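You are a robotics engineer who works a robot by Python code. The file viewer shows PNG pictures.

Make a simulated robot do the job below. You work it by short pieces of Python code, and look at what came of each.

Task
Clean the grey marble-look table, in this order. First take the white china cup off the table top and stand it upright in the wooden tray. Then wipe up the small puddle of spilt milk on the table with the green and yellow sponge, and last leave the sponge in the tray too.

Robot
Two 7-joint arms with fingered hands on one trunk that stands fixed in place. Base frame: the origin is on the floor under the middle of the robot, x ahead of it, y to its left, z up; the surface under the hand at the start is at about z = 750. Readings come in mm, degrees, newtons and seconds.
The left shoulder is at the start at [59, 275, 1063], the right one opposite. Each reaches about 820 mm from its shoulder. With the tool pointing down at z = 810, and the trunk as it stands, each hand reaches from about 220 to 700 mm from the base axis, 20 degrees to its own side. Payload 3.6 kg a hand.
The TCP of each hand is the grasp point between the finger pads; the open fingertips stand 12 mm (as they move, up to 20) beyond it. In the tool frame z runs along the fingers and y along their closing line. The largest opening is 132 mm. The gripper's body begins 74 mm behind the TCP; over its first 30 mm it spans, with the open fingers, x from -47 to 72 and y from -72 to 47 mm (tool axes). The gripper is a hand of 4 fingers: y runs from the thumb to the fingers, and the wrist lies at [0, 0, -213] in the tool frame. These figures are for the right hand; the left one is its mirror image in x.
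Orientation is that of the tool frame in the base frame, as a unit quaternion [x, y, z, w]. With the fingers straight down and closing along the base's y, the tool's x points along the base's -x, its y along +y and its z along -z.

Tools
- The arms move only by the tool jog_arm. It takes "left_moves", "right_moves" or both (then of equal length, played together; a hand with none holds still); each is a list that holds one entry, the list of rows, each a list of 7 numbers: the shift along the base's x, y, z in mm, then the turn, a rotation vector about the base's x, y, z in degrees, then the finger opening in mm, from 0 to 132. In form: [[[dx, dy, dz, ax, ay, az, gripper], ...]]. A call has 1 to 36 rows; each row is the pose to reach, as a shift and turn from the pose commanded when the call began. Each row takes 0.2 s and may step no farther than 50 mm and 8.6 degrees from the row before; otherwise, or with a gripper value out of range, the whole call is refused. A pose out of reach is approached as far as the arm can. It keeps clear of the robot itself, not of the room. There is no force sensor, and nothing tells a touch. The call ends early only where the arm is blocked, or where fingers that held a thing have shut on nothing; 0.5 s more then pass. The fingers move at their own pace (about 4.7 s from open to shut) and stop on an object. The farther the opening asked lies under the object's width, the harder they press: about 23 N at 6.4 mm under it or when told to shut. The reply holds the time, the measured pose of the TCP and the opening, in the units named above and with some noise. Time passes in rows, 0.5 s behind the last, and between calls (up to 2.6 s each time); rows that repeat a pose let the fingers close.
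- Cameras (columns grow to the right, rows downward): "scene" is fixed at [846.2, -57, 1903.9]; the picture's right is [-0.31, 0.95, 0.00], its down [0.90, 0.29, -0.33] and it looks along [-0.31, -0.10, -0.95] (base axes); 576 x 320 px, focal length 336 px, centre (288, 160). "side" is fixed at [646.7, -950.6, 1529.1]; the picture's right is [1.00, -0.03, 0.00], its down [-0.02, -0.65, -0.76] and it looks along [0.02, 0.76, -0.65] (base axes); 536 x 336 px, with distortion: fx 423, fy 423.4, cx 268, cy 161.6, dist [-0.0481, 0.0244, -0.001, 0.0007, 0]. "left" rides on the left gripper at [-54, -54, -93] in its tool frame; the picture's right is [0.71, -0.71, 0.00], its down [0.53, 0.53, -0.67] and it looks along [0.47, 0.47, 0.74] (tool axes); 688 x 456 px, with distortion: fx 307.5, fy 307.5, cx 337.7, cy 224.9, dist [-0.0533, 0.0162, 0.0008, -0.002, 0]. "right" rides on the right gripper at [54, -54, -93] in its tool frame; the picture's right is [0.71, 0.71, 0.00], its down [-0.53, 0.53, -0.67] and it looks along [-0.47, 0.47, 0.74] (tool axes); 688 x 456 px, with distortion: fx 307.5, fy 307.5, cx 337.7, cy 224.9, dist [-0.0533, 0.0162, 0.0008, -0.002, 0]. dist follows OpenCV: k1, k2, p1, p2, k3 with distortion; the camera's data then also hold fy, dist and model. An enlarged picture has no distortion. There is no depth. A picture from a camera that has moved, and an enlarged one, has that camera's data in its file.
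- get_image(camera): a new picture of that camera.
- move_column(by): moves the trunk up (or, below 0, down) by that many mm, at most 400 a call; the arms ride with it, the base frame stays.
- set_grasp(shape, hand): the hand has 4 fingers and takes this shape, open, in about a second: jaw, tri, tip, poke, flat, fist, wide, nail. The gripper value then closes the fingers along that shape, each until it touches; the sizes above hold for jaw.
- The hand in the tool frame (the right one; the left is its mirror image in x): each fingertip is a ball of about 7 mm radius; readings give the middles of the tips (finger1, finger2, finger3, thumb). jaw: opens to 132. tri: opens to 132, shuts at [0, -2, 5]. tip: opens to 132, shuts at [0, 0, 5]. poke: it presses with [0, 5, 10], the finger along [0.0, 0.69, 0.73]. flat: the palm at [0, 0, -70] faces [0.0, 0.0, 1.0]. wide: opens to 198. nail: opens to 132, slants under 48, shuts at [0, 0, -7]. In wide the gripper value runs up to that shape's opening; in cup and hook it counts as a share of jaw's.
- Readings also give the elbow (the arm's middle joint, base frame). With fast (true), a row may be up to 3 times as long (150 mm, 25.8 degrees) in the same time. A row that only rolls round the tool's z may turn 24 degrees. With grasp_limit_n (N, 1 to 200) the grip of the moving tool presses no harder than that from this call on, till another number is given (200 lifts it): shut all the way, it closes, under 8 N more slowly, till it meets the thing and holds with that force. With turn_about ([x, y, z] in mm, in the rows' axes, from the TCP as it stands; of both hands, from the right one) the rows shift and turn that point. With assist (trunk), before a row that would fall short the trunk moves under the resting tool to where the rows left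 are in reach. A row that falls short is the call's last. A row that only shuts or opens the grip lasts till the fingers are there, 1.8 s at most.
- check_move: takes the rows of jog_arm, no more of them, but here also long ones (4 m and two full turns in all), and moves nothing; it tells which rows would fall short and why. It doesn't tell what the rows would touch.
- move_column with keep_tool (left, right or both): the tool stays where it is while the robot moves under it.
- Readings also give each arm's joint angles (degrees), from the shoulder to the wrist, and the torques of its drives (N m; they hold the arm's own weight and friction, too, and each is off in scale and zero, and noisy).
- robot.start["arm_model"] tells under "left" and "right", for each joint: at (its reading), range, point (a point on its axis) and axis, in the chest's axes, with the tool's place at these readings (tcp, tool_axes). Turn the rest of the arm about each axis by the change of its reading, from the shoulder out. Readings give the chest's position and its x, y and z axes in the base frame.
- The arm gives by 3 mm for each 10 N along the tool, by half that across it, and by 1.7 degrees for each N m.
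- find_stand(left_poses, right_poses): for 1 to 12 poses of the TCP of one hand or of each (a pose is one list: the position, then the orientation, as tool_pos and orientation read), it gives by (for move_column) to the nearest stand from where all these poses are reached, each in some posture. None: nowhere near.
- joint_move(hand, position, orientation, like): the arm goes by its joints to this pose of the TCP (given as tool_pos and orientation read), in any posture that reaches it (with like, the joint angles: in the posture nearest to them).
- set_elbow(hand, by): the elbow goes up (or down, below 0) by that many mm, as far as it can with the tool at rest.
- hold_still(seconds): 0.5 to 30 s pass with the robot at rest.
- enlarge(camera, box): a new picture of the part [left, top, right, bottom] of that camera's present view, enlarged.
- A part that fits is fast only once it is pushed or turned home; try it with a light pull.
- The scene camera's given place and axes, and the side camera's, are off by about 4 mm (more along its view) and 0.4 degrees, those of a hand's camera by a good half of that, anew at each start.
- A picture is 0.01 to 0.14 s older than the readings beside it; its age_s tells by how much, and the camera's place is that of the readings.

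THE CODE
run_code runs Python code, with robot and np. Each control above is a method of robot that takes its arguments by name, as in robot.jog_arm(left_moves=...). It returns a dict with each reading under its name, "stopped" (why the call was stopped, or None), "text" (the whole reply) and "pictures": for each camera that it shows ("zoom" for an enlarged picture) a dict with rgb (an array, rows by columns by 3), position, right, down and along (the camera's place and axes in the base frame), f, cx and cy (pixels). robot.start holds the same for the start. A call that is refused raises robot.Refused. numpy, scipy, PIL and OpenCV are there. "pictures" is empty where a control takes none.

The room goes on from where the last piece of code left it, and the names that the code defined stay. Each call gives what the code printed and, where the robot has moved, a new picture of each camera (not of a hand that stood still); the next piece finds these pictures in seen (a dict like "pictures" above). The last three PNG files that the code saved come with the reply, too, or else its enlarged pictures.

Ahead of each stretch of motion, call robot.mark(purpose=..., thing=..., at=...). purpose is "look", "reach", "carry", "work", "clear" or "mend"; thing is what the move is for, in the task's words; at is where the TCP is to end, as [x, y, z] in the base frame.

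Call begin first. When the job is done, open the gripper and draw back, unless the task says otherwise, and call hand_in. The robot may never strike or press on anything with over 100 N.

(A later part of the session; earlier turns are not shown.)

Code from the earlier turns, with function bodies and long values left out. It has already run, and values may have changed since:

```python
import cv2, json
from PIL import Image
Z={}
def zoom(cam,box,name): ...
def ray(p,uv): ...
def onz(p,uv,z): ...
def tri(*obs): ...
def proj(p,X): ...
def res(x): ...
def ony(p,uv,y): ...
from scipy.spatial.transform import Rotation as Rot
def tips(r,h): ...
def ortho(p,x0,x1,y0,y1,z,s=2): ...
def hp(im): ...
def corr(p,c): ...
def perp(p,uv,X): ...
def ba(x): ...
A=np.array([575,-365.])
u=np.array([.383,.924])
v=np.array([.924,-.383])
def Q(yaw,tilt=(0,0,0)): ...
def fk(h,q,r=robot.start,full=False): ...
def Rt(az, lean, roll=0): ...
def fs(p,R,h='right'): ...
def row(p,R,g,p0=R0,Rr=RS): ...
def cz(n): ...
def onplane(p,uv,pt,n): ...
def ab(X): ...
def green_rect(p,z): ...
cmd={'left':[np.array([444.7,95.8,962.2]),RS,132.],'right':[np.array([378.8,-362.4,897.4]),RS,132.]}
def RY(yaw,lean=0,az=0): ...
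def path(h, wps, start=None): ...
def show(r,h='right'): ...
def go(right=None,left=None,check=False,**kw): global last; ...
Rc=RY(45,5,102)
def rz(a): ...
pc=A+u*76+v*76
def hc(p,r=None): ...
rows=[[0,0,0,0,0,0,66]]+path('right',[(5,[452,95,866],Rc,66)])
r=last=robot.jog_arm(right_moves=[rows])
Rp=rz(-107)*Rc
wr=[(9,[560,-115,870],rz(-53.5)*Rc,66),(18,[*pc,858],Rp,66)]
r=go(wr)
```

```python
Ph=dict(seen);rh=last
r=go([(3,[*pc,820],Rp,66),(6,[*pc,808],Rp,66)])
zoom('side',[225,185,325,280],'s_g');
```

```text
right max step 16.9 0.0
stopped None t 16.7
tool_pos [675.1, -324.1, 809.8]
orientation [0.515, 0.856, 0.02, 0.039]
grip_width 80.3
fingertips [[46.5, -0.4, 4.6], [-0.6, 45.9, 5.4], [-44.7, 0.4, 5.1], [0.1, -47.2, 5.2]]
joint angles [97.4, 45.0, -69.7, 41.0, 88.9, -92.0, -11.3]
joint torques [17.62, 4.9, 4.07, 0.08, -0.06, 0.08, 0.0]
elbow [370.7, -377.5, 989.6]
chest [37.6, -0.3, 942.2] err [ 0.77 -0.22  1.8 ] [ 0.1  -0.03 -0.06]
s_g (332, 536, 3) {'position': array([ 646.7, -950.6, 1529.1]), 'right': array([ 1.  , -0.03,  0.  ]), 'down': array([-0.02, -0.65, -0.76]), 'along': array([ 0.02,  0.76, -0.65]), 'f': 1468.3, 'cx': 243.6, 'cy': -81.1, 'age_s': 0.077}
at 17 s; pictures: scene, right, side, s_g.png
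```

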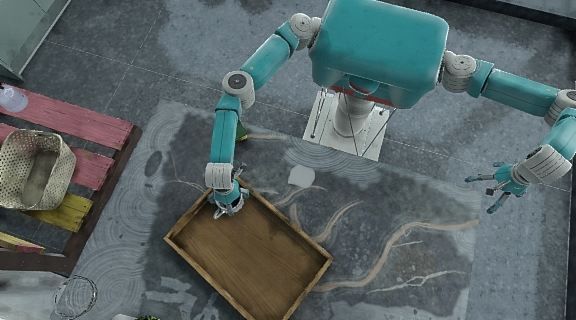

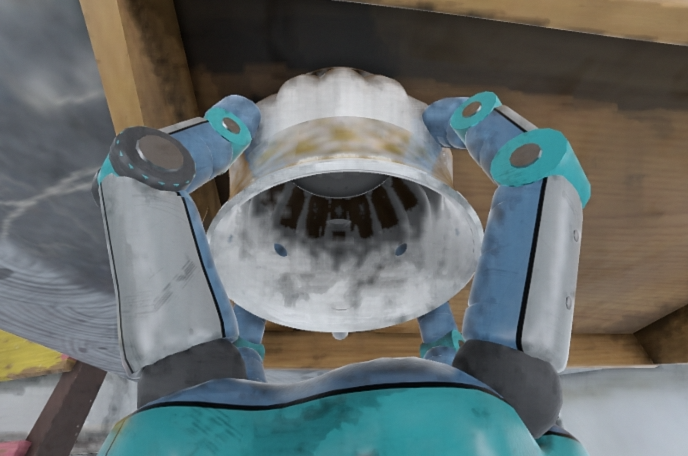

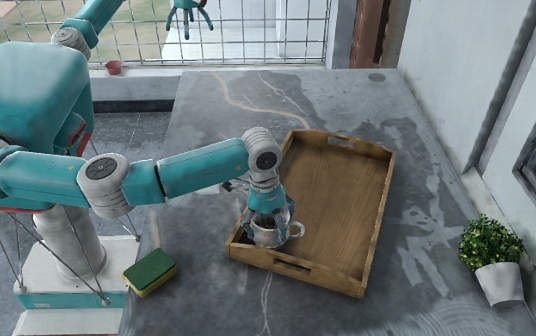

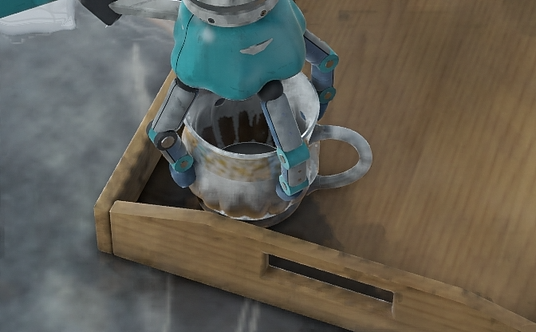

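```python
Pn=dict(seen)
zoom('side',[255,140,385,240],'s_f');zoom('scene',[215,185,325,285],'c_f')
def ncc(a,b):a=a-a.mean();b=b-b.mean();return float((a*b).sum()/np.sqrt((a*a).sum()*(b*b).sum()))
def orth_ab(p,a0,a1,b0,b1,z):
    aa,bb=np.meshgrid(np.arange(a0,a1,.5),np.arange(b0,b1,.5))
    XY=A+aa.reshape(-1,1)*u+bb.reshape(-1,1)*v
    uv=proj(p,np.c_[XY,np.full(len(XY),z)]).astype(np.float32)
    return cv2.remap(p['rgb'],uv[:,0].reshape(aa.shape),uv[:,1].reshape(aa.shape),cv2.INTER_CUBIC)
pn=hc(Pn['right']);ph=hc(Ph['right'],rh)
for z in range(752,768,1):
    print(z,round(ncc(hp(orth_ab(cz('s_f'),230,400,60,220,z)),hp(orth_ab(cz('c_f'),230,400,60,220,z))),2),round(ncc(hp(orth_ab(pn,90,180,25,50,z)),hp(orth_ab(ph,90,180,25,50,z))),2))
```

```text
s_f (332, 536, 3) {'position': array([ 646.7, -950.6, 1529.1]), 'right': array([ 1.  , -0.03,  0.  ]), 'down': array([-0.02, -0.65, -0.76]), 'along': array([ 0.02,  0.76, -0.65]), 'f': 1397.5, 'cx': 95.3, 'cy': 71.4, 'age_s': 0.077}
c_f (320, 576, 3) {'position': array([ 846.2,  -57. , 1903.9]), 'right': array([-0.31,  0.95,  0.  ]), 'down': array([ 0.9 ,  0.29, -0.33]), 'along': array([-0.31, -0.1 , -0.95]), 'f': 1075.9, 'cx': 345.6, 'cy': -80.0, 'age_s': 0.084}
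752 0.1 0.57
753 0.14 0.58
754 0.18 0.58
755 0.21 0.58
756 0.25 0.58
757 0.28 0.58
758 0.31 0.57
759 0.33 0.56
760 0.33 0.56
761 0.31 0.55
762 0.27 0.54
763 0.24 0.53
764 0.2 0.53
765 0.17 0.51
766 0.14 0.51
767 0.11 0.5
at 17 s; pictures: s_f.png, c_f.png
```

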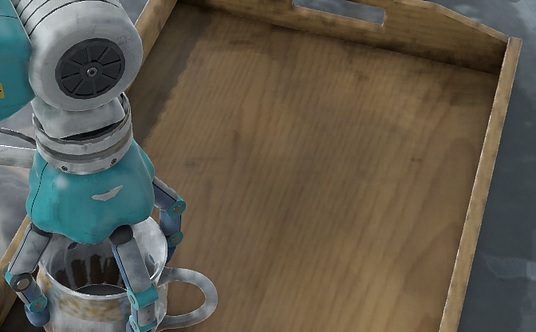

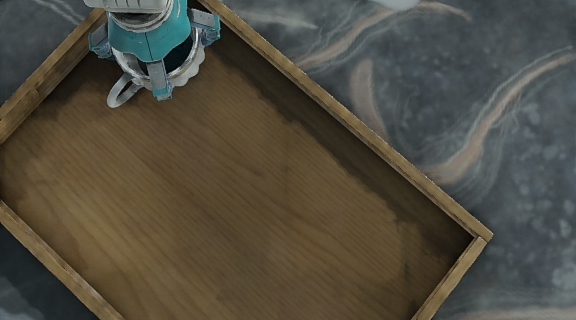

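```python
r=go([(2,[*pc,803.5],Rp,66)])
```

```text
right max step 2.2 0.0
stopped None t 17.6
tool_pos [673.2, -324.3, 810.7]
orientation [0.514, 0.856, 0.021, 0.041]
grip_width 80.2
fingertips [[46.5, -0.4, 4.6], [-0.6, 45.9, 5.4], [-44.7, 0.4, 5.1], [0.1, -47.2, 5.2]]
joint angles [97.1, 45.2, -69.6, 41.6, 88.8, -91.7, -11.0]
joint torques [13.07, 3.39, 2.29, 0.53, 0.0, -0.23, -0.04]
elbow [372.4, -379.9, 987.5]
chest [35.3, 0.6, 941.2] err [-1.13 -0.42  7.2 ] [ 0.08 -0.29  0.04]
at 18 s; pictures: scene, side
```

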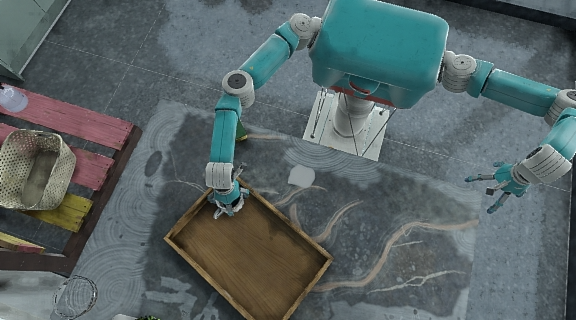

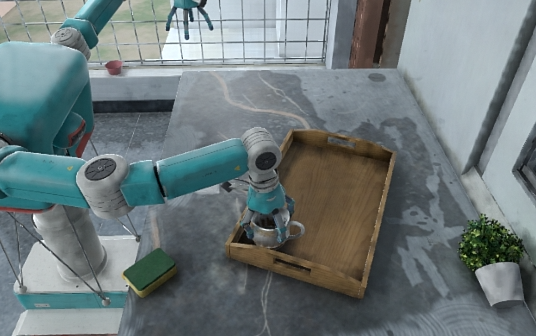

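```python
robot.mark(purpose='clear',thing='white china cup',at=[674,-324,876])
c0=cmd['right']
rows=[[0,0,3,0,0,0,66],[0,0,3,0,0,0,110]][1:]
rows=[[0,0,0,0,0,0,110]]+path('right',[(4,[pc[0]-1,pc[1],876],Rp,114)],start=[c0[0],c0[1],110.])
r=last=robot.jog_arm(right_moves=[rows]);cmd['right']=[np.array([pc[0]-1,pc[1],876]),Rp,114.];show(r)
Rs=RY(44.4,4,30)
if r['stopped'] is None and r['right_grip_width']>105 and r['right_tool_pos'][2]>870:
    robot.mark(purpose='reach',thing='green and yellow sponge',at=[417,-414,774])
    r=go([(8,[535,-372,874],RY(-8.5,4.5,10),118),(16,[417,-414.3,818],Rs,120)])
```

```text
right max step 24.9 0.0
stopped None t 20.1
tool_pos [672.1, -323.0, 876.7]
orientation [0.514, 0.856, 0.02, 0.04]
grip_width 113.0
fingertips [[63.0, 0.2, 5.1], [0.0, 64.8, 5.1], [-63.2, 0.5, 5.2], [-0.2, -64.0, 5.0]]
joint angles [104.1, 43.5, -68.2, 34.4, 87.9, -98.6, -14.6]
joint torques [17.67, 4.27, 3.52, 0.44, -0.12, -0.06, -0.04]
elbow [373.9, -360.3, 1025.6]
chest [36.0, -0.0, 941.1] err [-1.23  0.88  0.7 ] [ 0.04 -0.13  0.04]
right max step 24.3 8.9
Traceback (most recent call last):
  File "code26", line 10, in <module>
    r=go([(8,[535,-372,874],RY(-8.5,4.5,10),118),(16,[417,-414.3,818],Rs,120)])
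  File "code16", line 43, in go
    r=robot.jog_arm(**a,**kw);last=r
Refused: row 5 steps farther than a row can; nothing moved
at 20 s; pictures: scene, right, side
```

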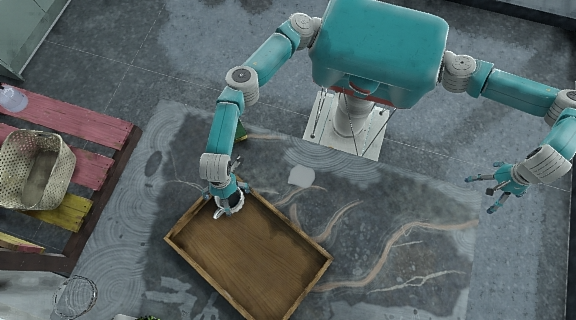

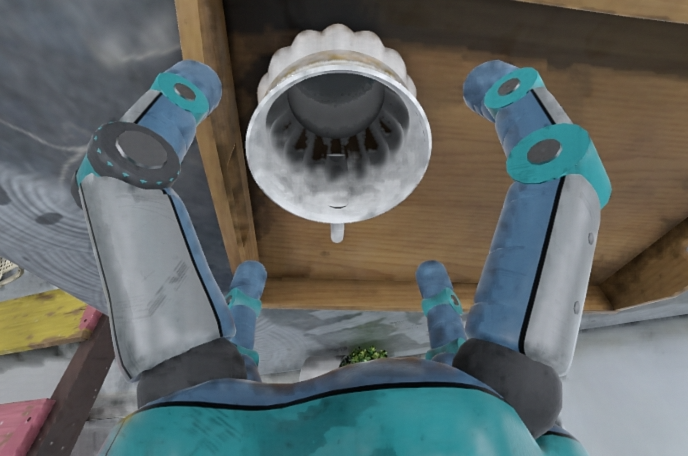

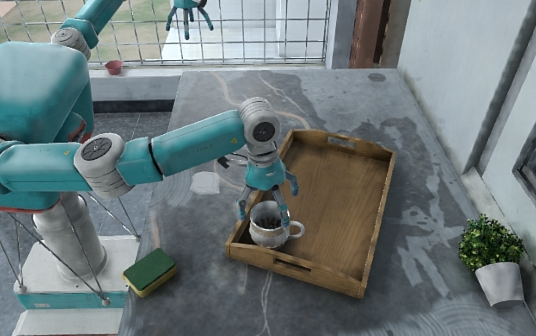

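```python
wr=[(9,[535,-372,874],RY(-8.5,4.5,10),114),(18,[417,-414.3,818],Rs,114)]
go(wr,check=True)
robot.mark(purpose='reach',thing='green and yellow sponge',at=[417,-414,774])
r=go(wr)
zoom('right',[170,0,510,260],'r_sp3')
for z in (776,779,782):print(z,np.hstack(green_rect(hc(Z['r_sp3']),z)))
```

```text
right max step 21.6 7.9
every row is in reach
right fingertips at the last pose, as now bent (base frame): [[372.0, -458.0, 810.0], [372.0, -368.0, 813.0], [462.0, -370.0, 818.0], [462.0, -460.0, 815.0]]
right max step 21.6 7.9
stopped None t 24.1
tool_pos [416.6, -414.7, 819.3]
orientation [-0.379, 0.925, 0.004, 0.034]
grip_width 113.0
fingertips [[63.0, 0.2, 5.1], [0.0, 64.8, 5.1], [-63.2, 0.5, 5.2], [-0.2, -64.0, 5.0]]
joint angles [78.1, 100.7, -60.2, 116.7, 105.1, -84.9, -98.0]
joint torques [8.3, 5.05, 5.53, -0.91, -0.02, -0.09, 0.01]
elbow [153.4, -568.9, 1032.0]
chest [35.7, -0.0, 940.7] err [-0.4 -0.4  1.3] [-0.11  0.03  0.16]
r_sp3 (452, 688, 3) {'position': array([ 407.6, -492.9,  909.9]), 'right': array([-1.  ,  0.01, -0.06]), 'down': array([-0.03,  0.72,  0.69]), 'along': array([ 0.05,  0.69, -0.72]), 'f': 515.3, 'cx': 338.1, 'cy': 392.5, 'age_s': 0.086}
776 [ 415.74 -411.34   96.94   66.46   44.43]
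779 [ 415.63 -413.21   94.74   64.95   44.43]
782 [ 415.52 -415.08   92.54   63.44   44.43]
at 24 s; pictures: scene, right, side, r_sp3.png
```

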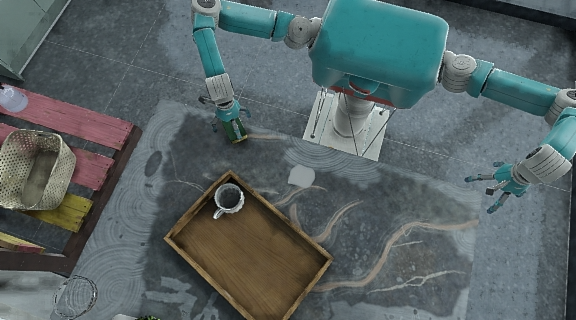

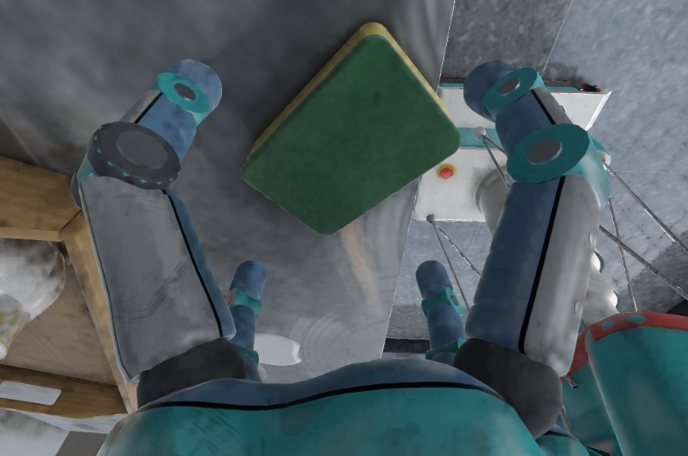

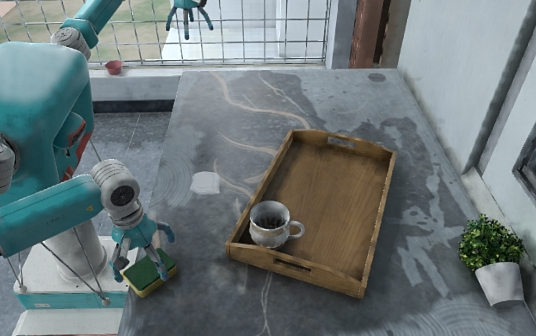

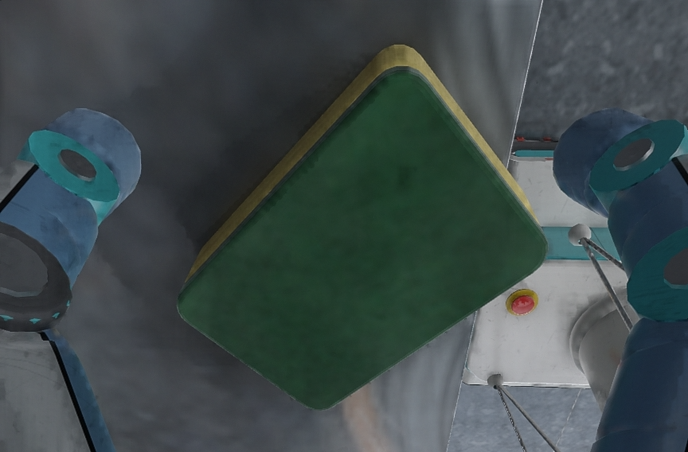

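```python
ps=np.array([416,-413.8,772.])
rows=path('right',[(4,ps,Rs,114)]);rows.append(rows[-1][:6]+[52]);rows.append(rows[-1]);rows.append(rows[-1])
r=last=robot.jog_arm(right_moves=[rows],grasp_limit_n=22);cmd['right']=[ps,Rs,52.];show(r)
zoom('side',[100,215,200,310],'s_g');
```

```text
right max step 15.8 0.0
stopped None t 28.0
tool_pos [415.1, -414.8, 773.4]
orientation [-0.378, 0.925, 0.005, 0.033]
grip_width 44.0
fingertips [[34.3, -0.1, 5.5], [0.5, 23.0, 5.0], [-35.3, 0.1, 6.0], [-0.2, -26.5, 5.1]]
joint angles [72.9, 99.3, -62.6, 118.3, 100.4, -78.4, -96.9]
joint torques [7.96, 6.32, 5.8, -0.34, -0.1, 0.02, 0.07]
elbow [158.9, -571.3, 1020.8]
chest [35.8, -0.0, 940.7] err [-0.9 -1.   1.4] [-0.04  0.18  0.06]
s_g (332, 536, 3) {'position': array([ 646.7, -950.6, 1529.1]), 'right': array([ 1.  , -0.03,  0.  ]), 'down': array([-0.02, -0.65, -0.76]), 'along': array([ 0.02,  0.76, -0.65]), 'f': 1448.6, 'cx': 676.3, 'cy': -183.2, 'age_s': 0.08}
at 28 s; pictures: scene, right, side, s_g.png
```

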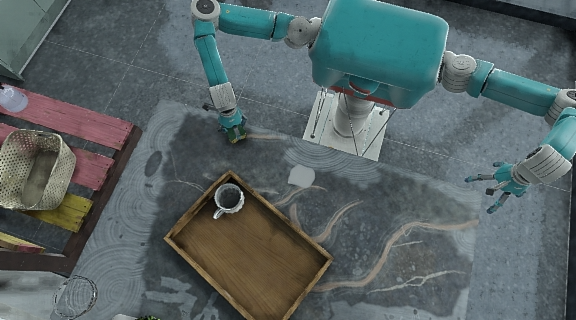

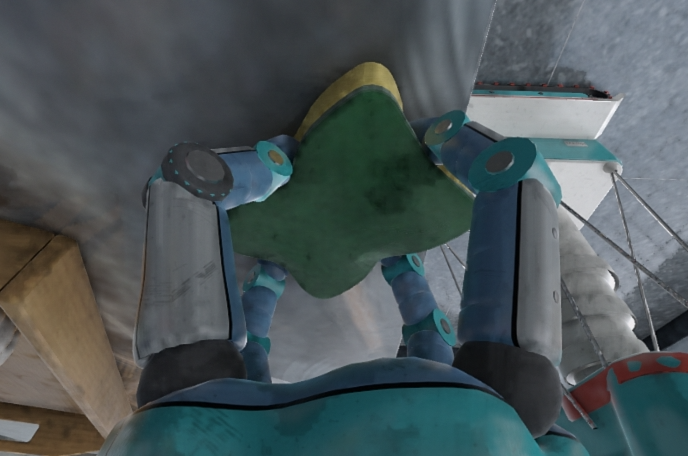

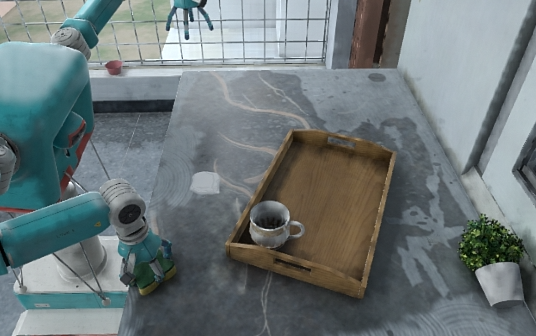

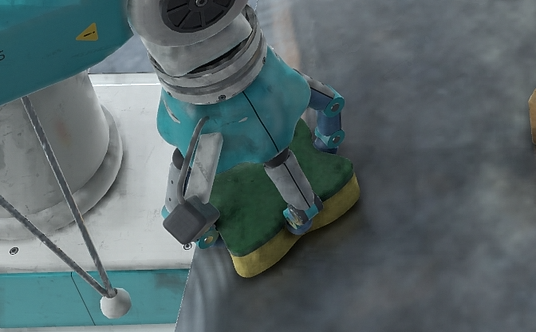

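```python
print([onz(cz('c_pu'),q,752.8).round(0)[:2].tolist() for q in [(195,198),(211,120),(260,81),(310,101),(358,112),(369,160),(343,215),(305,232)]])
Rw=rz(-44.4)*Rs
wr=[(3,[420,-404,797],rz(-3)*Rs,52),(10,[505,-225,795],rz(-42)*Rs,52),(14,[510,-213,769],Rw,52)]
go(wr,check=True)
robot.mark(purpose='carry',thing='green and yellow sponge',at=[510,-213,769])
r=go(wr,grasp_limit_n=10)
zoom('side',[140,140,260,250],'s_g');zoom('scene',[230,125,340,205],'c_g');
```

```text
[[549.0, -162.0], [503.0, -167.0], [473.0, -148.0], [476.0, -118.0], [474.0, -90.0], [499.0, -76.0], [533.0, -81.0], [549.0, -98.0]]
right max step 39.5 7.7
every row is in reach
right fingertips at the last pose, as now bent (base frame): [[473.0, -213.0, 762.0], [510.0, -188.0, 764.0], [549.0, -213.0, 767.0], [510.0, -242.0, 765.0]]
right max step 39.5 7.7
stopped None t 31.6
tool_pos [509.0, -214.1, 772.0]
orientation [-0.002, 0.999, -0.01, 0.034]
grip_width 48.4
fingertips [[39.1, 0.0, 5.4], [-0.2, 26.7, 6.0], [-41.2, 0.1, 5.1], [-0.2, -30.5, 6.5]]
joint angles [91.3, 59.4, -70.0, 102.4, 91.1, -89.6, -27.4]
joint torques [12.14, 3.91, 5.25, 0.64, 0.07, 0.12, -0.02]
elbow [337.1, -452.3, 980.6]
chest [35.8, -0.3, 939.3] err [-1.  -1.1  3. ] [-0.16 -0.02  0.22]
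s_g (332, 536, 3) {'position': array([ 646.7, -950.6, 1529.1]), 'right': array([ 1.  , -0.03,  0.  ]), 'down': array([-0.02, -0.65, -0.76]), 'along': array([ 0.02,  0.76, -0.65]), 'f': 1268.6, 'cx': 473.2, 'cy': 64.7, 'age_s': 0.071}
c_g (320, 576, 3) {'position': array([ 846.2,  -57. , 1903.9]), 'right': array([-0.31,  0.95,  0.  ]), 'down': array([ 0.9 ,  0.29, -0.33]), 'along': array([-0.31, -0.1 , -0.95]), 'f': 1344.9, 'cx': 300.0, 'cy': 140.0, 'age_s': 0.078}
at 32 s; pictures: scene, right, side, s_g.png, c_g.png
```

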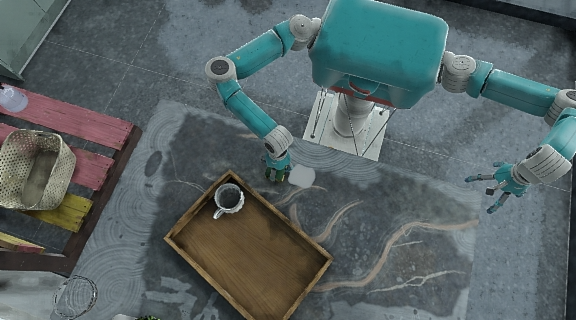

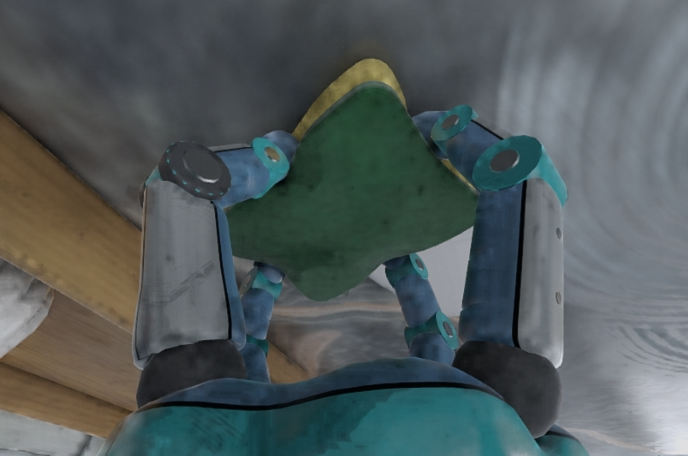

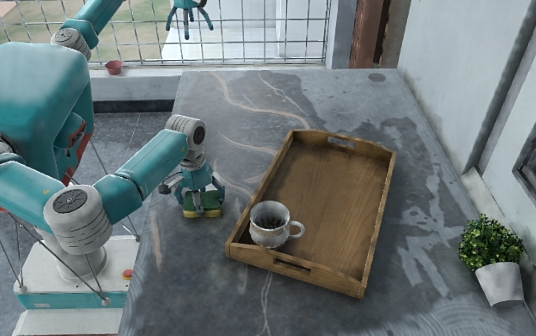

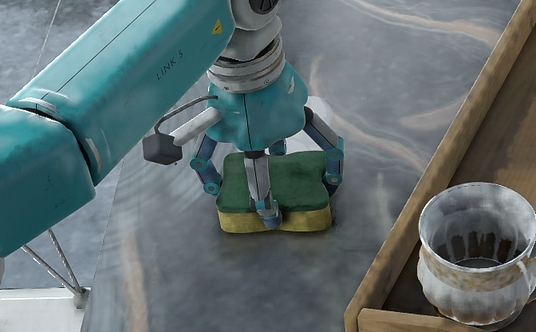

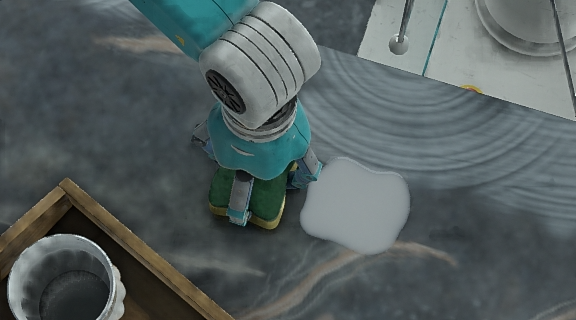

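```python
robot.mark(purpose='work',thing='puddle of spilt milk',at=[512,-25,767])
r=go([(3,[511.5,-196,767.5],Rw,52),(25,[512,-42,767.5],Rw,52),(28,[512,-25,767.5],Rw,52)])
zoom('side',[150,115,260,215],'s_g');zoom('scene',[260,140,370,215],'c_g');
```

```text
right max step 7.4 0.0
stopped None t 37.5
tool_pos [512.9, -26.0, 770.7]
orientation [-0.001, 0.999, -0.011, 0.034]
grip_width 48.4
fingertips [[39.1, 0.0, 5.4], [-0.1, 26.7, 7.5], [-41.2, 0.1, 5.1], [-0.2, -30.5, 6.5]]
joint angles [99.8, 28.7, -72.1, 82.2, 88.7, -91.6, -16.0]
joint torques [14.24, 2.81, 5.06, 0.6, 0.04, 0.49, 0.0]
elbow [390.4, -291.3, 975.0]
chest [35.4, 0.3, 940.8] err [ 0.9 -1.   3.2] [-0.27 -0.02  0.11]
s_g (332, 536, 3) {'position': array([ 646.7, -950.6, 1529.1]), 'right': array([ 1.  , -0.03,  0.  ]), 'down': array([-0.02, -0.65, -0.76]), 'along': array([ 0.02,  0.76, -0.65]), 'f': 1398.7, 'cx': 477.1, 'cy': 154.4, 'age_s': 0.09}
c_g (320, 576, 3) {'position': array([ 846.2,  -57. , 1903.9]), 'right': array([-0.31,  0.95,  0.  ]), 'down': array([ 0.9 ,  0.29, -0.33]), 'along': array([-0.31, -0.1 , -0.95]), 'f': 1434.6, 'cx': 172.8, 'cy': 85.3, 'age_s': 0.064}
at 38 s; pictures: scene, right, side, s_g.png, c_g.png
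```

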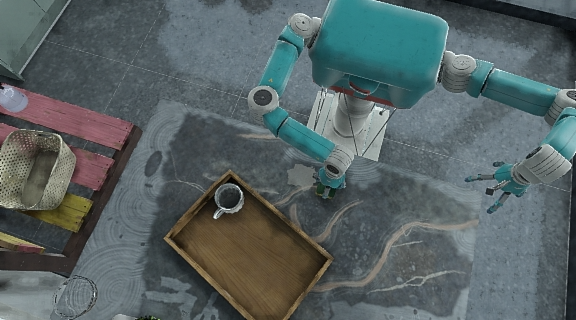

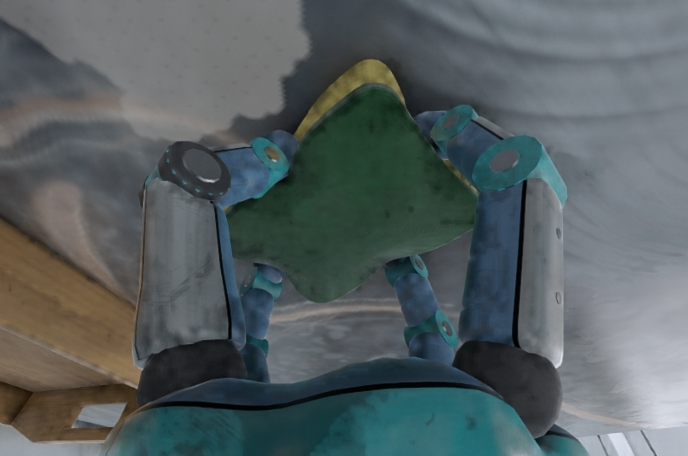

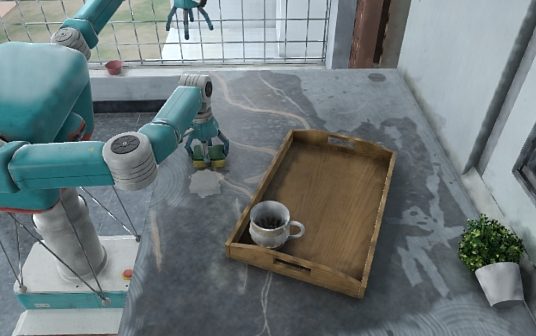

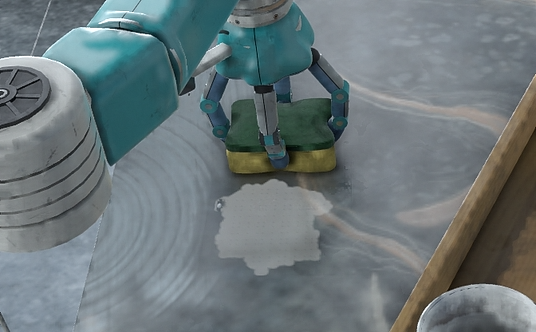

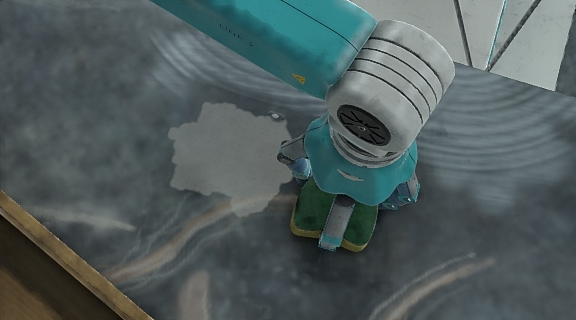

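```python
print([onz(cz('s_g'),q,752.8).round(0)[:2].tolist() for q in [(214,207),(216,250),(262,275),(321,258),(331,205),(272,180)]])
robot.mark(purpose='work',thing='puddle of spilt milk',at=[500,-225,766])
r=go([(4,[500,-48,766],Rw,52),(24,[500,-205,766],Rw,52),(27,[500,-225,766],Rw,52)])
zoom('side',[150,125,260,225],'s_g');zoom('scene',[260,140,370,215],'c_g');
```

```text
[[463.0, -103.0], [470.0, -154.0], [509.0, -183.0], [553.0, -165.0], [558.0, -104.0], [508.0, -71.0]]
right max step 8.6 0.0
stopped None t 43.2
tool_pos [500.4, -222.3, 769.1]
orientation [0.0, 0.999, -0.009, 0.036]
grip_width 48.3
fingertips [[39.1, 0.0, 5.4], [0.3, 28.0, 6.7], [-41.2, 0.1, 5.1], [-0.2, -30.5, 6.5]]
joint angles [89.0, 61.5, -68.4, 105.4, 90.4, -89.6, -27.0]
joint torques [10.54, 4.73, 4.27, 0.11, -0.18, -0.54, -0.02]
elbow [326.5, -464.6, 976.5]
chest [35.3, 0.5, 941.3] err [0.4 2.7 3.1] [-0.04 -0.25  0.  ]
s_g (332, 536, 3) {'position': array([ 646.7, -950.6, 1529.1]), 'right': array([ 1.  , -0.03,  0.  ]), 'down': array([-0.02, -0.65, -0.76]), 'along': array([ 0.02,  0.76, -0.65]), 'f': 1397.5, 'cx': 477.3, 'cy': 121.1, 'age_s': 0.064}
c_g (320, 576, 3) {'position': array([ 846.2,  -57. , 1903.9]), 'right': array([-0.31,  0.95,  0.  ]), 'down': array([ 0.9 ,  0.29, -0.33]), 'along': array([-0.31, -0.1 , -0.95]), 'f': 1434.6, 'cx': 172.8, 'cy': 85.3, 'age_s': 0.072}
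at 43 s; pictures: scene, right, side, s_g.png, c_g.png
```

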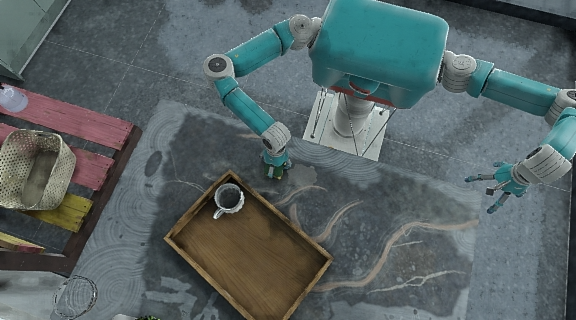

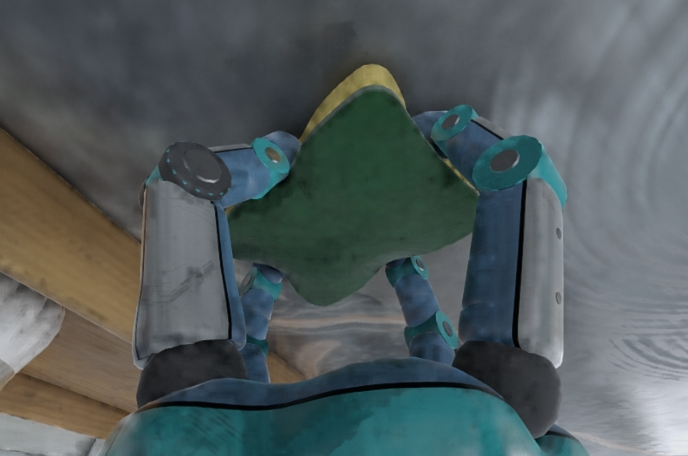

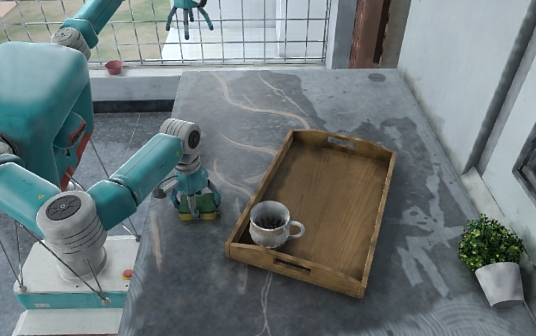

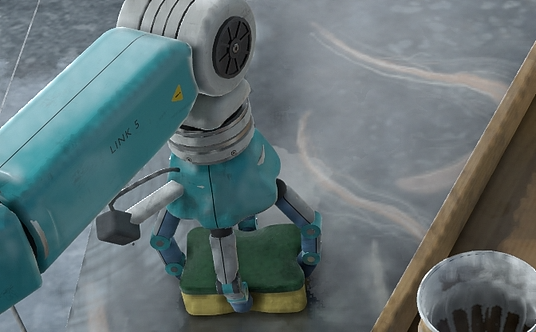

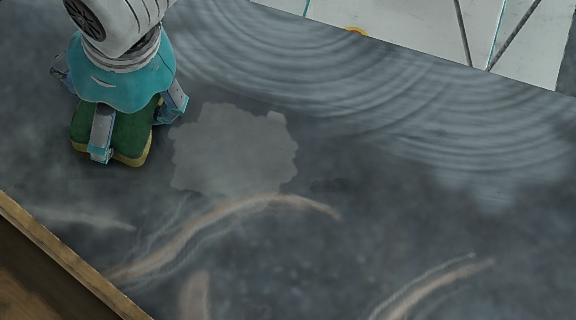

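```python
F=[Z['c_g']['rgb'].copy()]
robot.mark(purpose='work',thing='puddle of spilt milk',at=[503,-222,766])
r=go([(4,[515,-195,766],Rw,52),(16,[516,-70,766],Rw,52),(18,[510,-60,766],Rw,52),(20,[504,-70,766],Rw,52),(33,[503,-200,766],Rw,52),(36,[503,-222,766],Rw,52)])
zoom('scene',[260,140,370,215],'c_g');F.append(Z['c_g']['rgb'].copy())
```

```text
right max step 12.0 0.0
stopped None t 50.8
tool_pos [503.3, -219.4, 770.7]
orientation [-0.001, 0.999, -0.009, 0.036]
grip_width 48.5
fingertips [[39.1, 0.0, 5.4], [0.3, 28.0, 6.7], [-41.2, 0.1, 5.1], [-0.2, -30.5, 6.5]]
joint angles [90.1, 60.8, -69.2, 104.3, 90.8, -89.4, -27.3]
joint torques [10.98, 5.14, 4.31, -0.21, -0.19, -0.5, -0.05]
elbow [330.4, -460.5, 979.9]
chest [36.9, 0.4, 940.2] err [0.3 2.6 4.7] [-0.04 -0.25  0.12]
c_g (320, 576, 3) {'position': array([ 846.2,  -57. , 1903.9]), 'right': array([-0.31,  0.95,  0.  ]), 'down': array([ 0.9 ,  0.29, -0.33]), 'along': array([-0.31, -0.1 , -0.95]), 'f': 1434.6, 'cx': 172.8, 'cy': 85.3, 'age_s': 0.066}
at 51 s; pictures: scene, right, side, c_g.png
```

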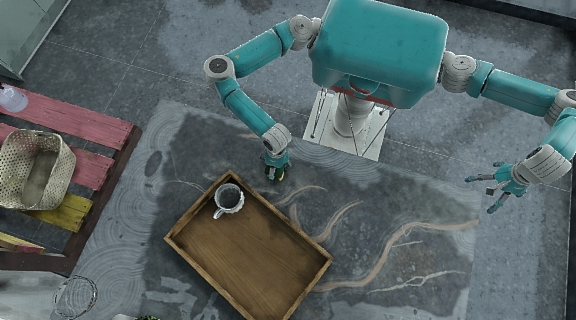

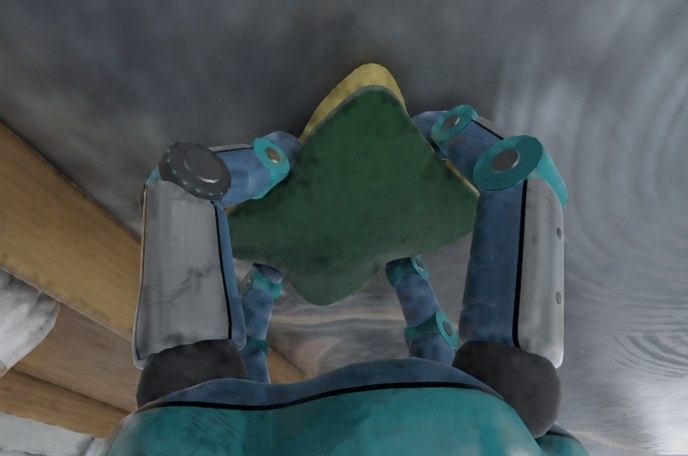

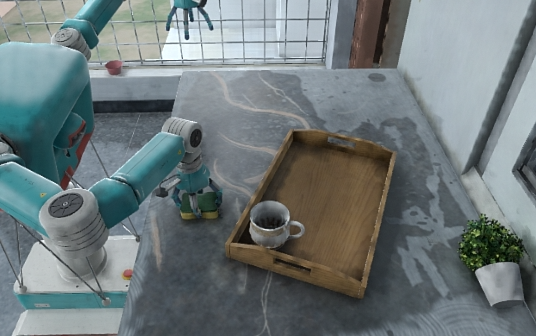

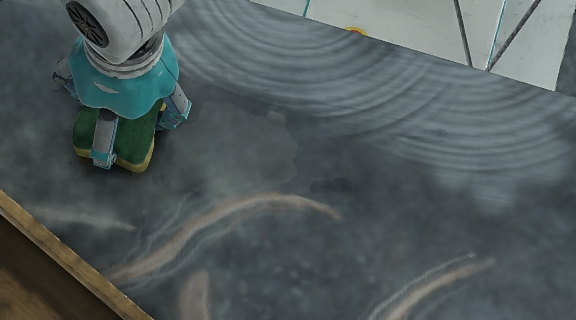

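```python
robot.mark(purpose='work',thing='puddle of spilt milk',at=[512,-215,766])
r=go([(3,[497,-195,766],Rw,52),(7,[495,-140,766],Rw,52),(17,[495,-52,766],Rw,52),(19,[501,-43,766],Rw,52),(21,[507,-54,766],Rw,52),(29,[511,-135,766],Rw,52),(34,[512,-199,766],Rw,52),(36,[512,-215,766],Rw,52)])
zoom('scene',[260,140,370,215],'c_g');F.append(Z['c_g']['rgb'].copy())
zoom('scene',[270,152,335,202],'c_pu2')
Image.fromarray(np.clip((np.hstack([Z['c_pu']['rgb'],Z['c_pu2']['rgb']]).astype(float)-45)*3,0,255).astype(np.uint8)).save('cmp.png')
```

```text
right max step 14.9 0.0
stopped None t 58.3
tool_pos [511.5, -212.9, 769.3]
orientation [-0.001, 0.999, -0.009, 0.036]
grip_width 48.5
fingertips [[40.2, -0.5, 5.6], [0.3, 28.0, 6.7], [-41.2, 0.1, 5.1], [-0.2, -30.5, 6.5]]
joint angles [90.8, 59.0, -69.7, 101.9, 90.6, -89.4, -27.8]
joint torques [11.02, 5.14, 4.09, -0.11, -0.17, -0.5, -0.03]
elbow [336.9, -454.1, 978.4]
chest [36.9, 0.4, 940.2] err [-0.5  2.1  3.3] [-0.04 -0.25  0.12]
c_g (320, 576, 3) {'position': array([ 846.2,  -57. , 1903.9]), 'right': array([-0.31,  0.95,  0.  ]), 'down': array([ 0.9 ,  0.29, -0.33]), 'along': array([-0.31, -0.1 , -0.95]), 'f': 1434.6, 'cx': 172.8, 'cy': 85.3, 'age_s': 0.076}
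c_pu2 (320, 576, 3) {'position': array([ 846.2,  -57. , 1903.9]), 'right': array([-0.31,  0.95,  0.  ]), 'down': array([ 0.9 ,  0.29, -0.33]), 'along': array([-0.31, -0.1 , -0.95]), 'f': 2151.8, 'cx': 195.2, 'cy': 51.2, 'age_s': 0.076}
at 58 s; pictures: scene, right, side, c_g.png, c_pu2.png, cmp.png
```

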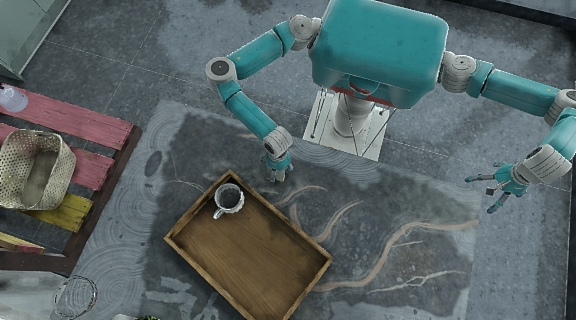

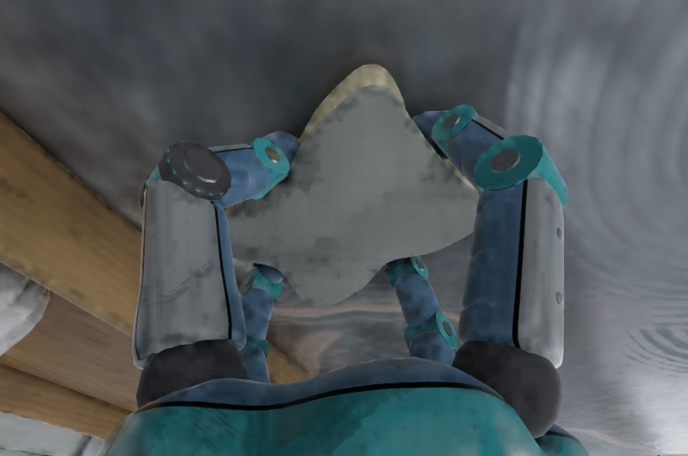

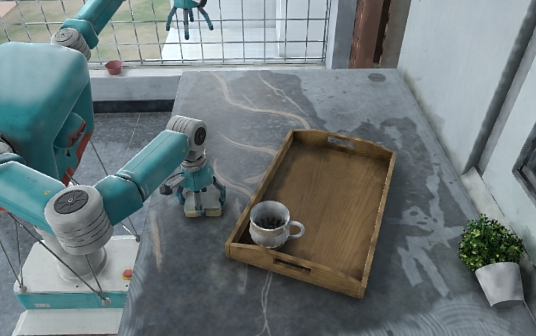

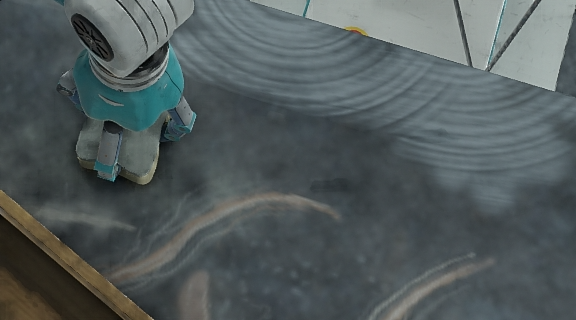

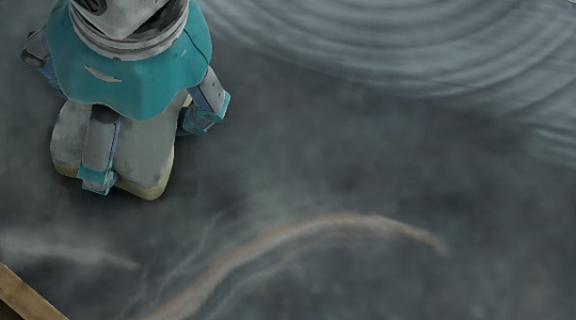

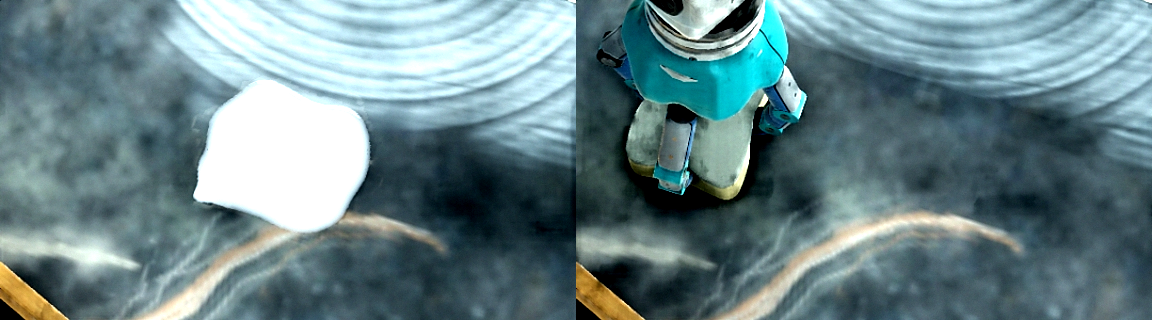

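```python
pt=A+u*191+v*75;print(pt)
def Rx(extra,yaw=22.5,az=6):
    ax=np.array([np.sin(np.radians(az)),-np.cos(np.radians(az)),0])
    return Rot.from_rotvec(ax*np.radians(extra))*rz(yaw)*Rw
for e1,e2 in [(7,5),(8,6),(9,7)]:
    wr=[(4,[525,-210,825],Rx(1,3),52),(9,[640,-195,838],Rx(e1-1,18),52),(13,[pt[0]-1,pt[1]+2,832],Rx(e1),52),(18,[*pt,785],Rx(e2),52)]
    print(e1,e2);go(wr,check=True)
```

```text
[ 717.45 -217.24]
7 5
right max step 28.6 4.0
right hand would fall short: row 15, 16, 17, 18 (row 15: the arm is stretched; short by 12.0 mm and 1.0 degrees; the last pose is in reach with the trunk moved by -50.0 mm; with assist the robot looks for a place from which the rows are in reach)
right fingertips at the last pose, as now bent (base frame): [[681.0, -232.0, 774.0], [707.0, -191.0, 778.0], [755.0, -201.0, 786.0], [729.0, -245.0, 781.0]]
8 6
right max step 28.6 4.1
right hand would fall short: row 18 (row 18: the arm is stretched; short by 5.0 mm and 0.0 degrees; another posture of the arm reaches the last pose; with assist the robot looks for a place from which the rows are in reach)
right fingertips at the last pose, as now bent (base frame): [[682.0, -232.0, 773.0], [708.0, -191.0, 778.0], [755.0, -201.0, 787.0], [729.0, -245.0, 782.0]]
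9 7
right max step 28.6 4.2
every row is in reach
right fingertips at the last pose, as now bent (base frame): [[682.0, -232.0, 773.0], [708.0, -191.0, 778.0], [755.0, -201.0, 788.0], [730.0, -245.0, 782.0]]
at 58 s; pictures: scene, side
```

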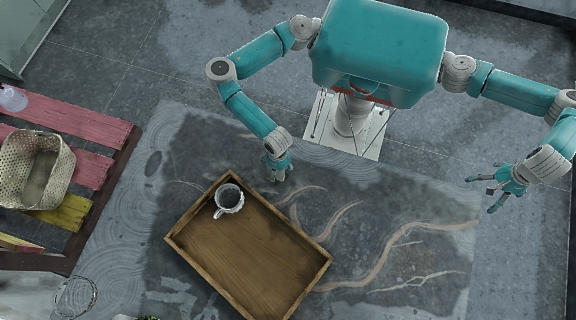

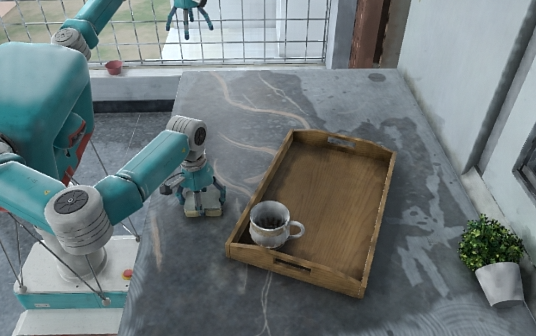

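```python
robot.mark(purpose='carry',thing='green and yellow sponge',at=[717,-217,786])
r=go([(4,[525,-210,825],Rx(1,3),52),(9,[640,-195,838],Rx(8,18),52),(13,[pt[0]-1,pt[1]+2,832],Rx(9),52)])
zoom('scene',[255,140,345,205],'c_g');zoom('scene',[200,170,300,245],'c_g2');zoom('side',[235,150,345,260],'s_g');
```

```text
right max step 28.6 4.2
stopped None t 61.3
tool_pos [716.2, -215.1, 832.9]
orientation [-0.194, 0.975, -0.009, 0.112]
grip_width 48.4
fingertips [[40.2, -0.5, 5.6], [0.3, 28.0, 6.7], [-41.2, 0.1, 5.1], [-0.2, -30.5, 6.5]]
joint angles [103.9, 28.9, -68.2, 26.0, 85.0, -86.1, -93.7]
joint torques [17.89, 5.13, 2.51, 1.03, -0.14, 0.19, 0.0]
elbow [388.5, -284.0, 998.9]
chest [36.8, 0.5, 941.6] err [-0.25  0.14  0.9 ] [-0.01  0.1  -0.  ]
c_g (320, 576, 3) {'position': array([ 846.2,  -57. , 1903.9]), 'right': array([-0.31,  0.95,  0.  ]), 'down': array([ 0.9 ,  0.29, -0.33]), 'along': array([-0.31, -0.1 , -0.95]), 'f': 1655.3, 'cx': 228.9, 'cy': 98.5, 'age_s': 0.081}
c_g2 (320, 576, 3) {'position': array([ 846.2,  -57. , 1903.9]), 'right': array([-0.31,  0.95,  0.  ]), 'down': array([ 0.9 ,  0.29, -0.33]), 'along': array([-0.31, -0.1 , -0.95]), 'f': 1434.6, 'cx': 450.1, 'cy': -42.7, 'age_s': 0.081}
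s_g (332, 536, 3) {'position': array([ 646.7, -950.6, 1529.1]), 'right': array([ 1.  , -0.03,  0.  ]), 'down': array([-0.02, -0.65, -0.76]), 'along': array([ 0.02,  0.76, -0.65]), 'f': 1271.6, 'cx': 201.5, 'cy': 34.8, 'age_s': 0.074}
at 61 s; pictures: scene, right, side, c_g.png, c_g2.png, s_g.png
```

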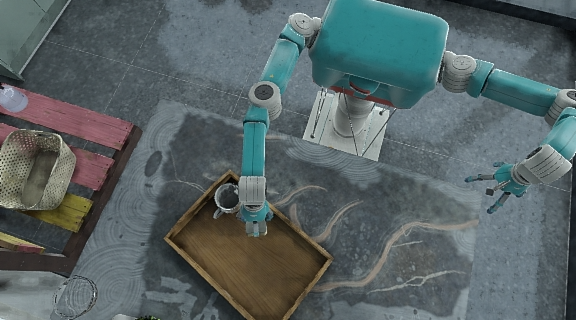

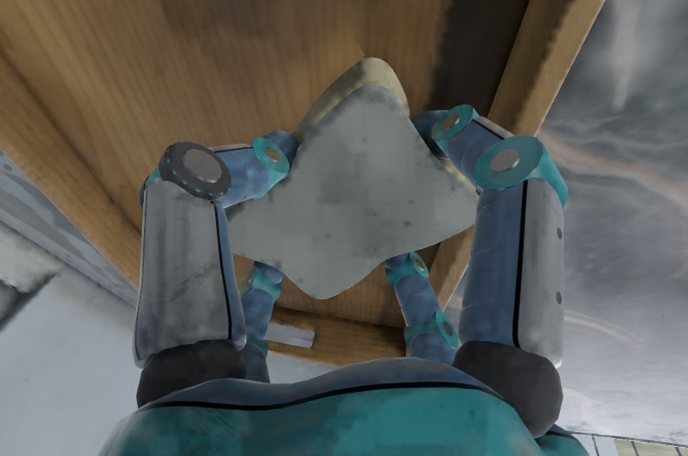

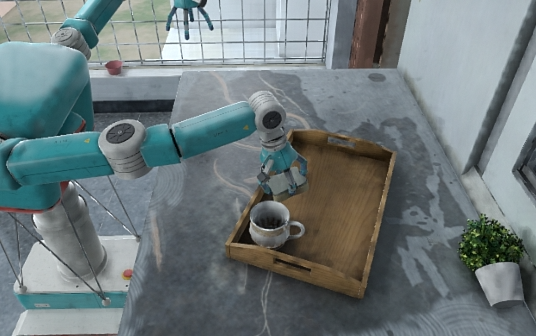

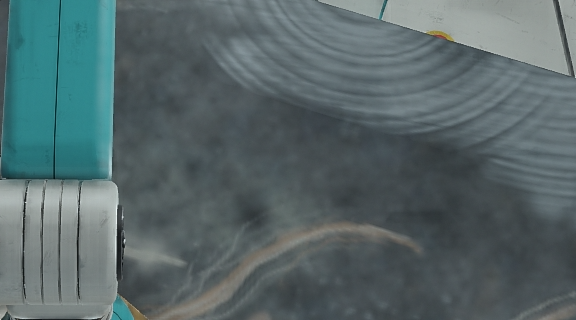

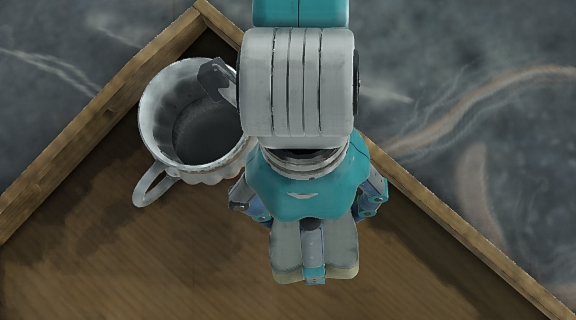

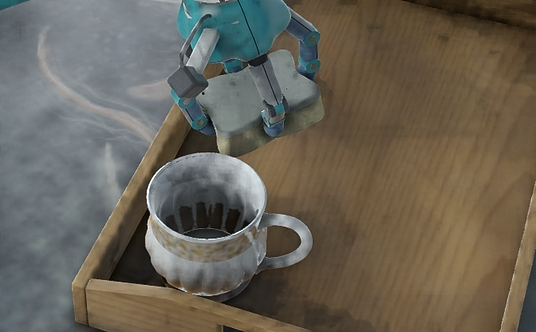

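```python
zoom('scene',[270,152,335,202],'c_pu2');zoom('side',[170,160,245,225],'s_pu2')
Image.fromarray(np.clip((np.hstack([Z['c_pu']['rgb'],Z['c_pu2']['rgb']]).astype(float)-45)*3,0,255).astype(np.uint8)).save('cmp.png')
```

```text
c_pu2 (320, 576, 3) {'position': array([ 846.2,  -57. , 1903.9]), 'right': array([-0.31,  0.95,  0.  ]), 'down': array([ 0.9 ,  0.29, -0.33]), 'along': array([-0.31, -0.1 , -0.95]), 'f': 2151.8, 'cx': 195.2, 'cy': 51.2, 'age_s': 0.081}
s_pu2 (332, 536, 3) {'position': array([ 646.7, -950.6, 1529.1]), 'right': array([ 1.  , -0.03,  0.  ]), 'down': array([-0.02, -0.65, -0.76]), 'along': array([ 0.02,  0.76, -0.65]), 'f': 2151.9, 'cx': 576.8, 'cy': 7.8, 'age_s': 0.074}
at 61 s; pictures: c_pu2.png, s_pu2.png, cmp.png
```

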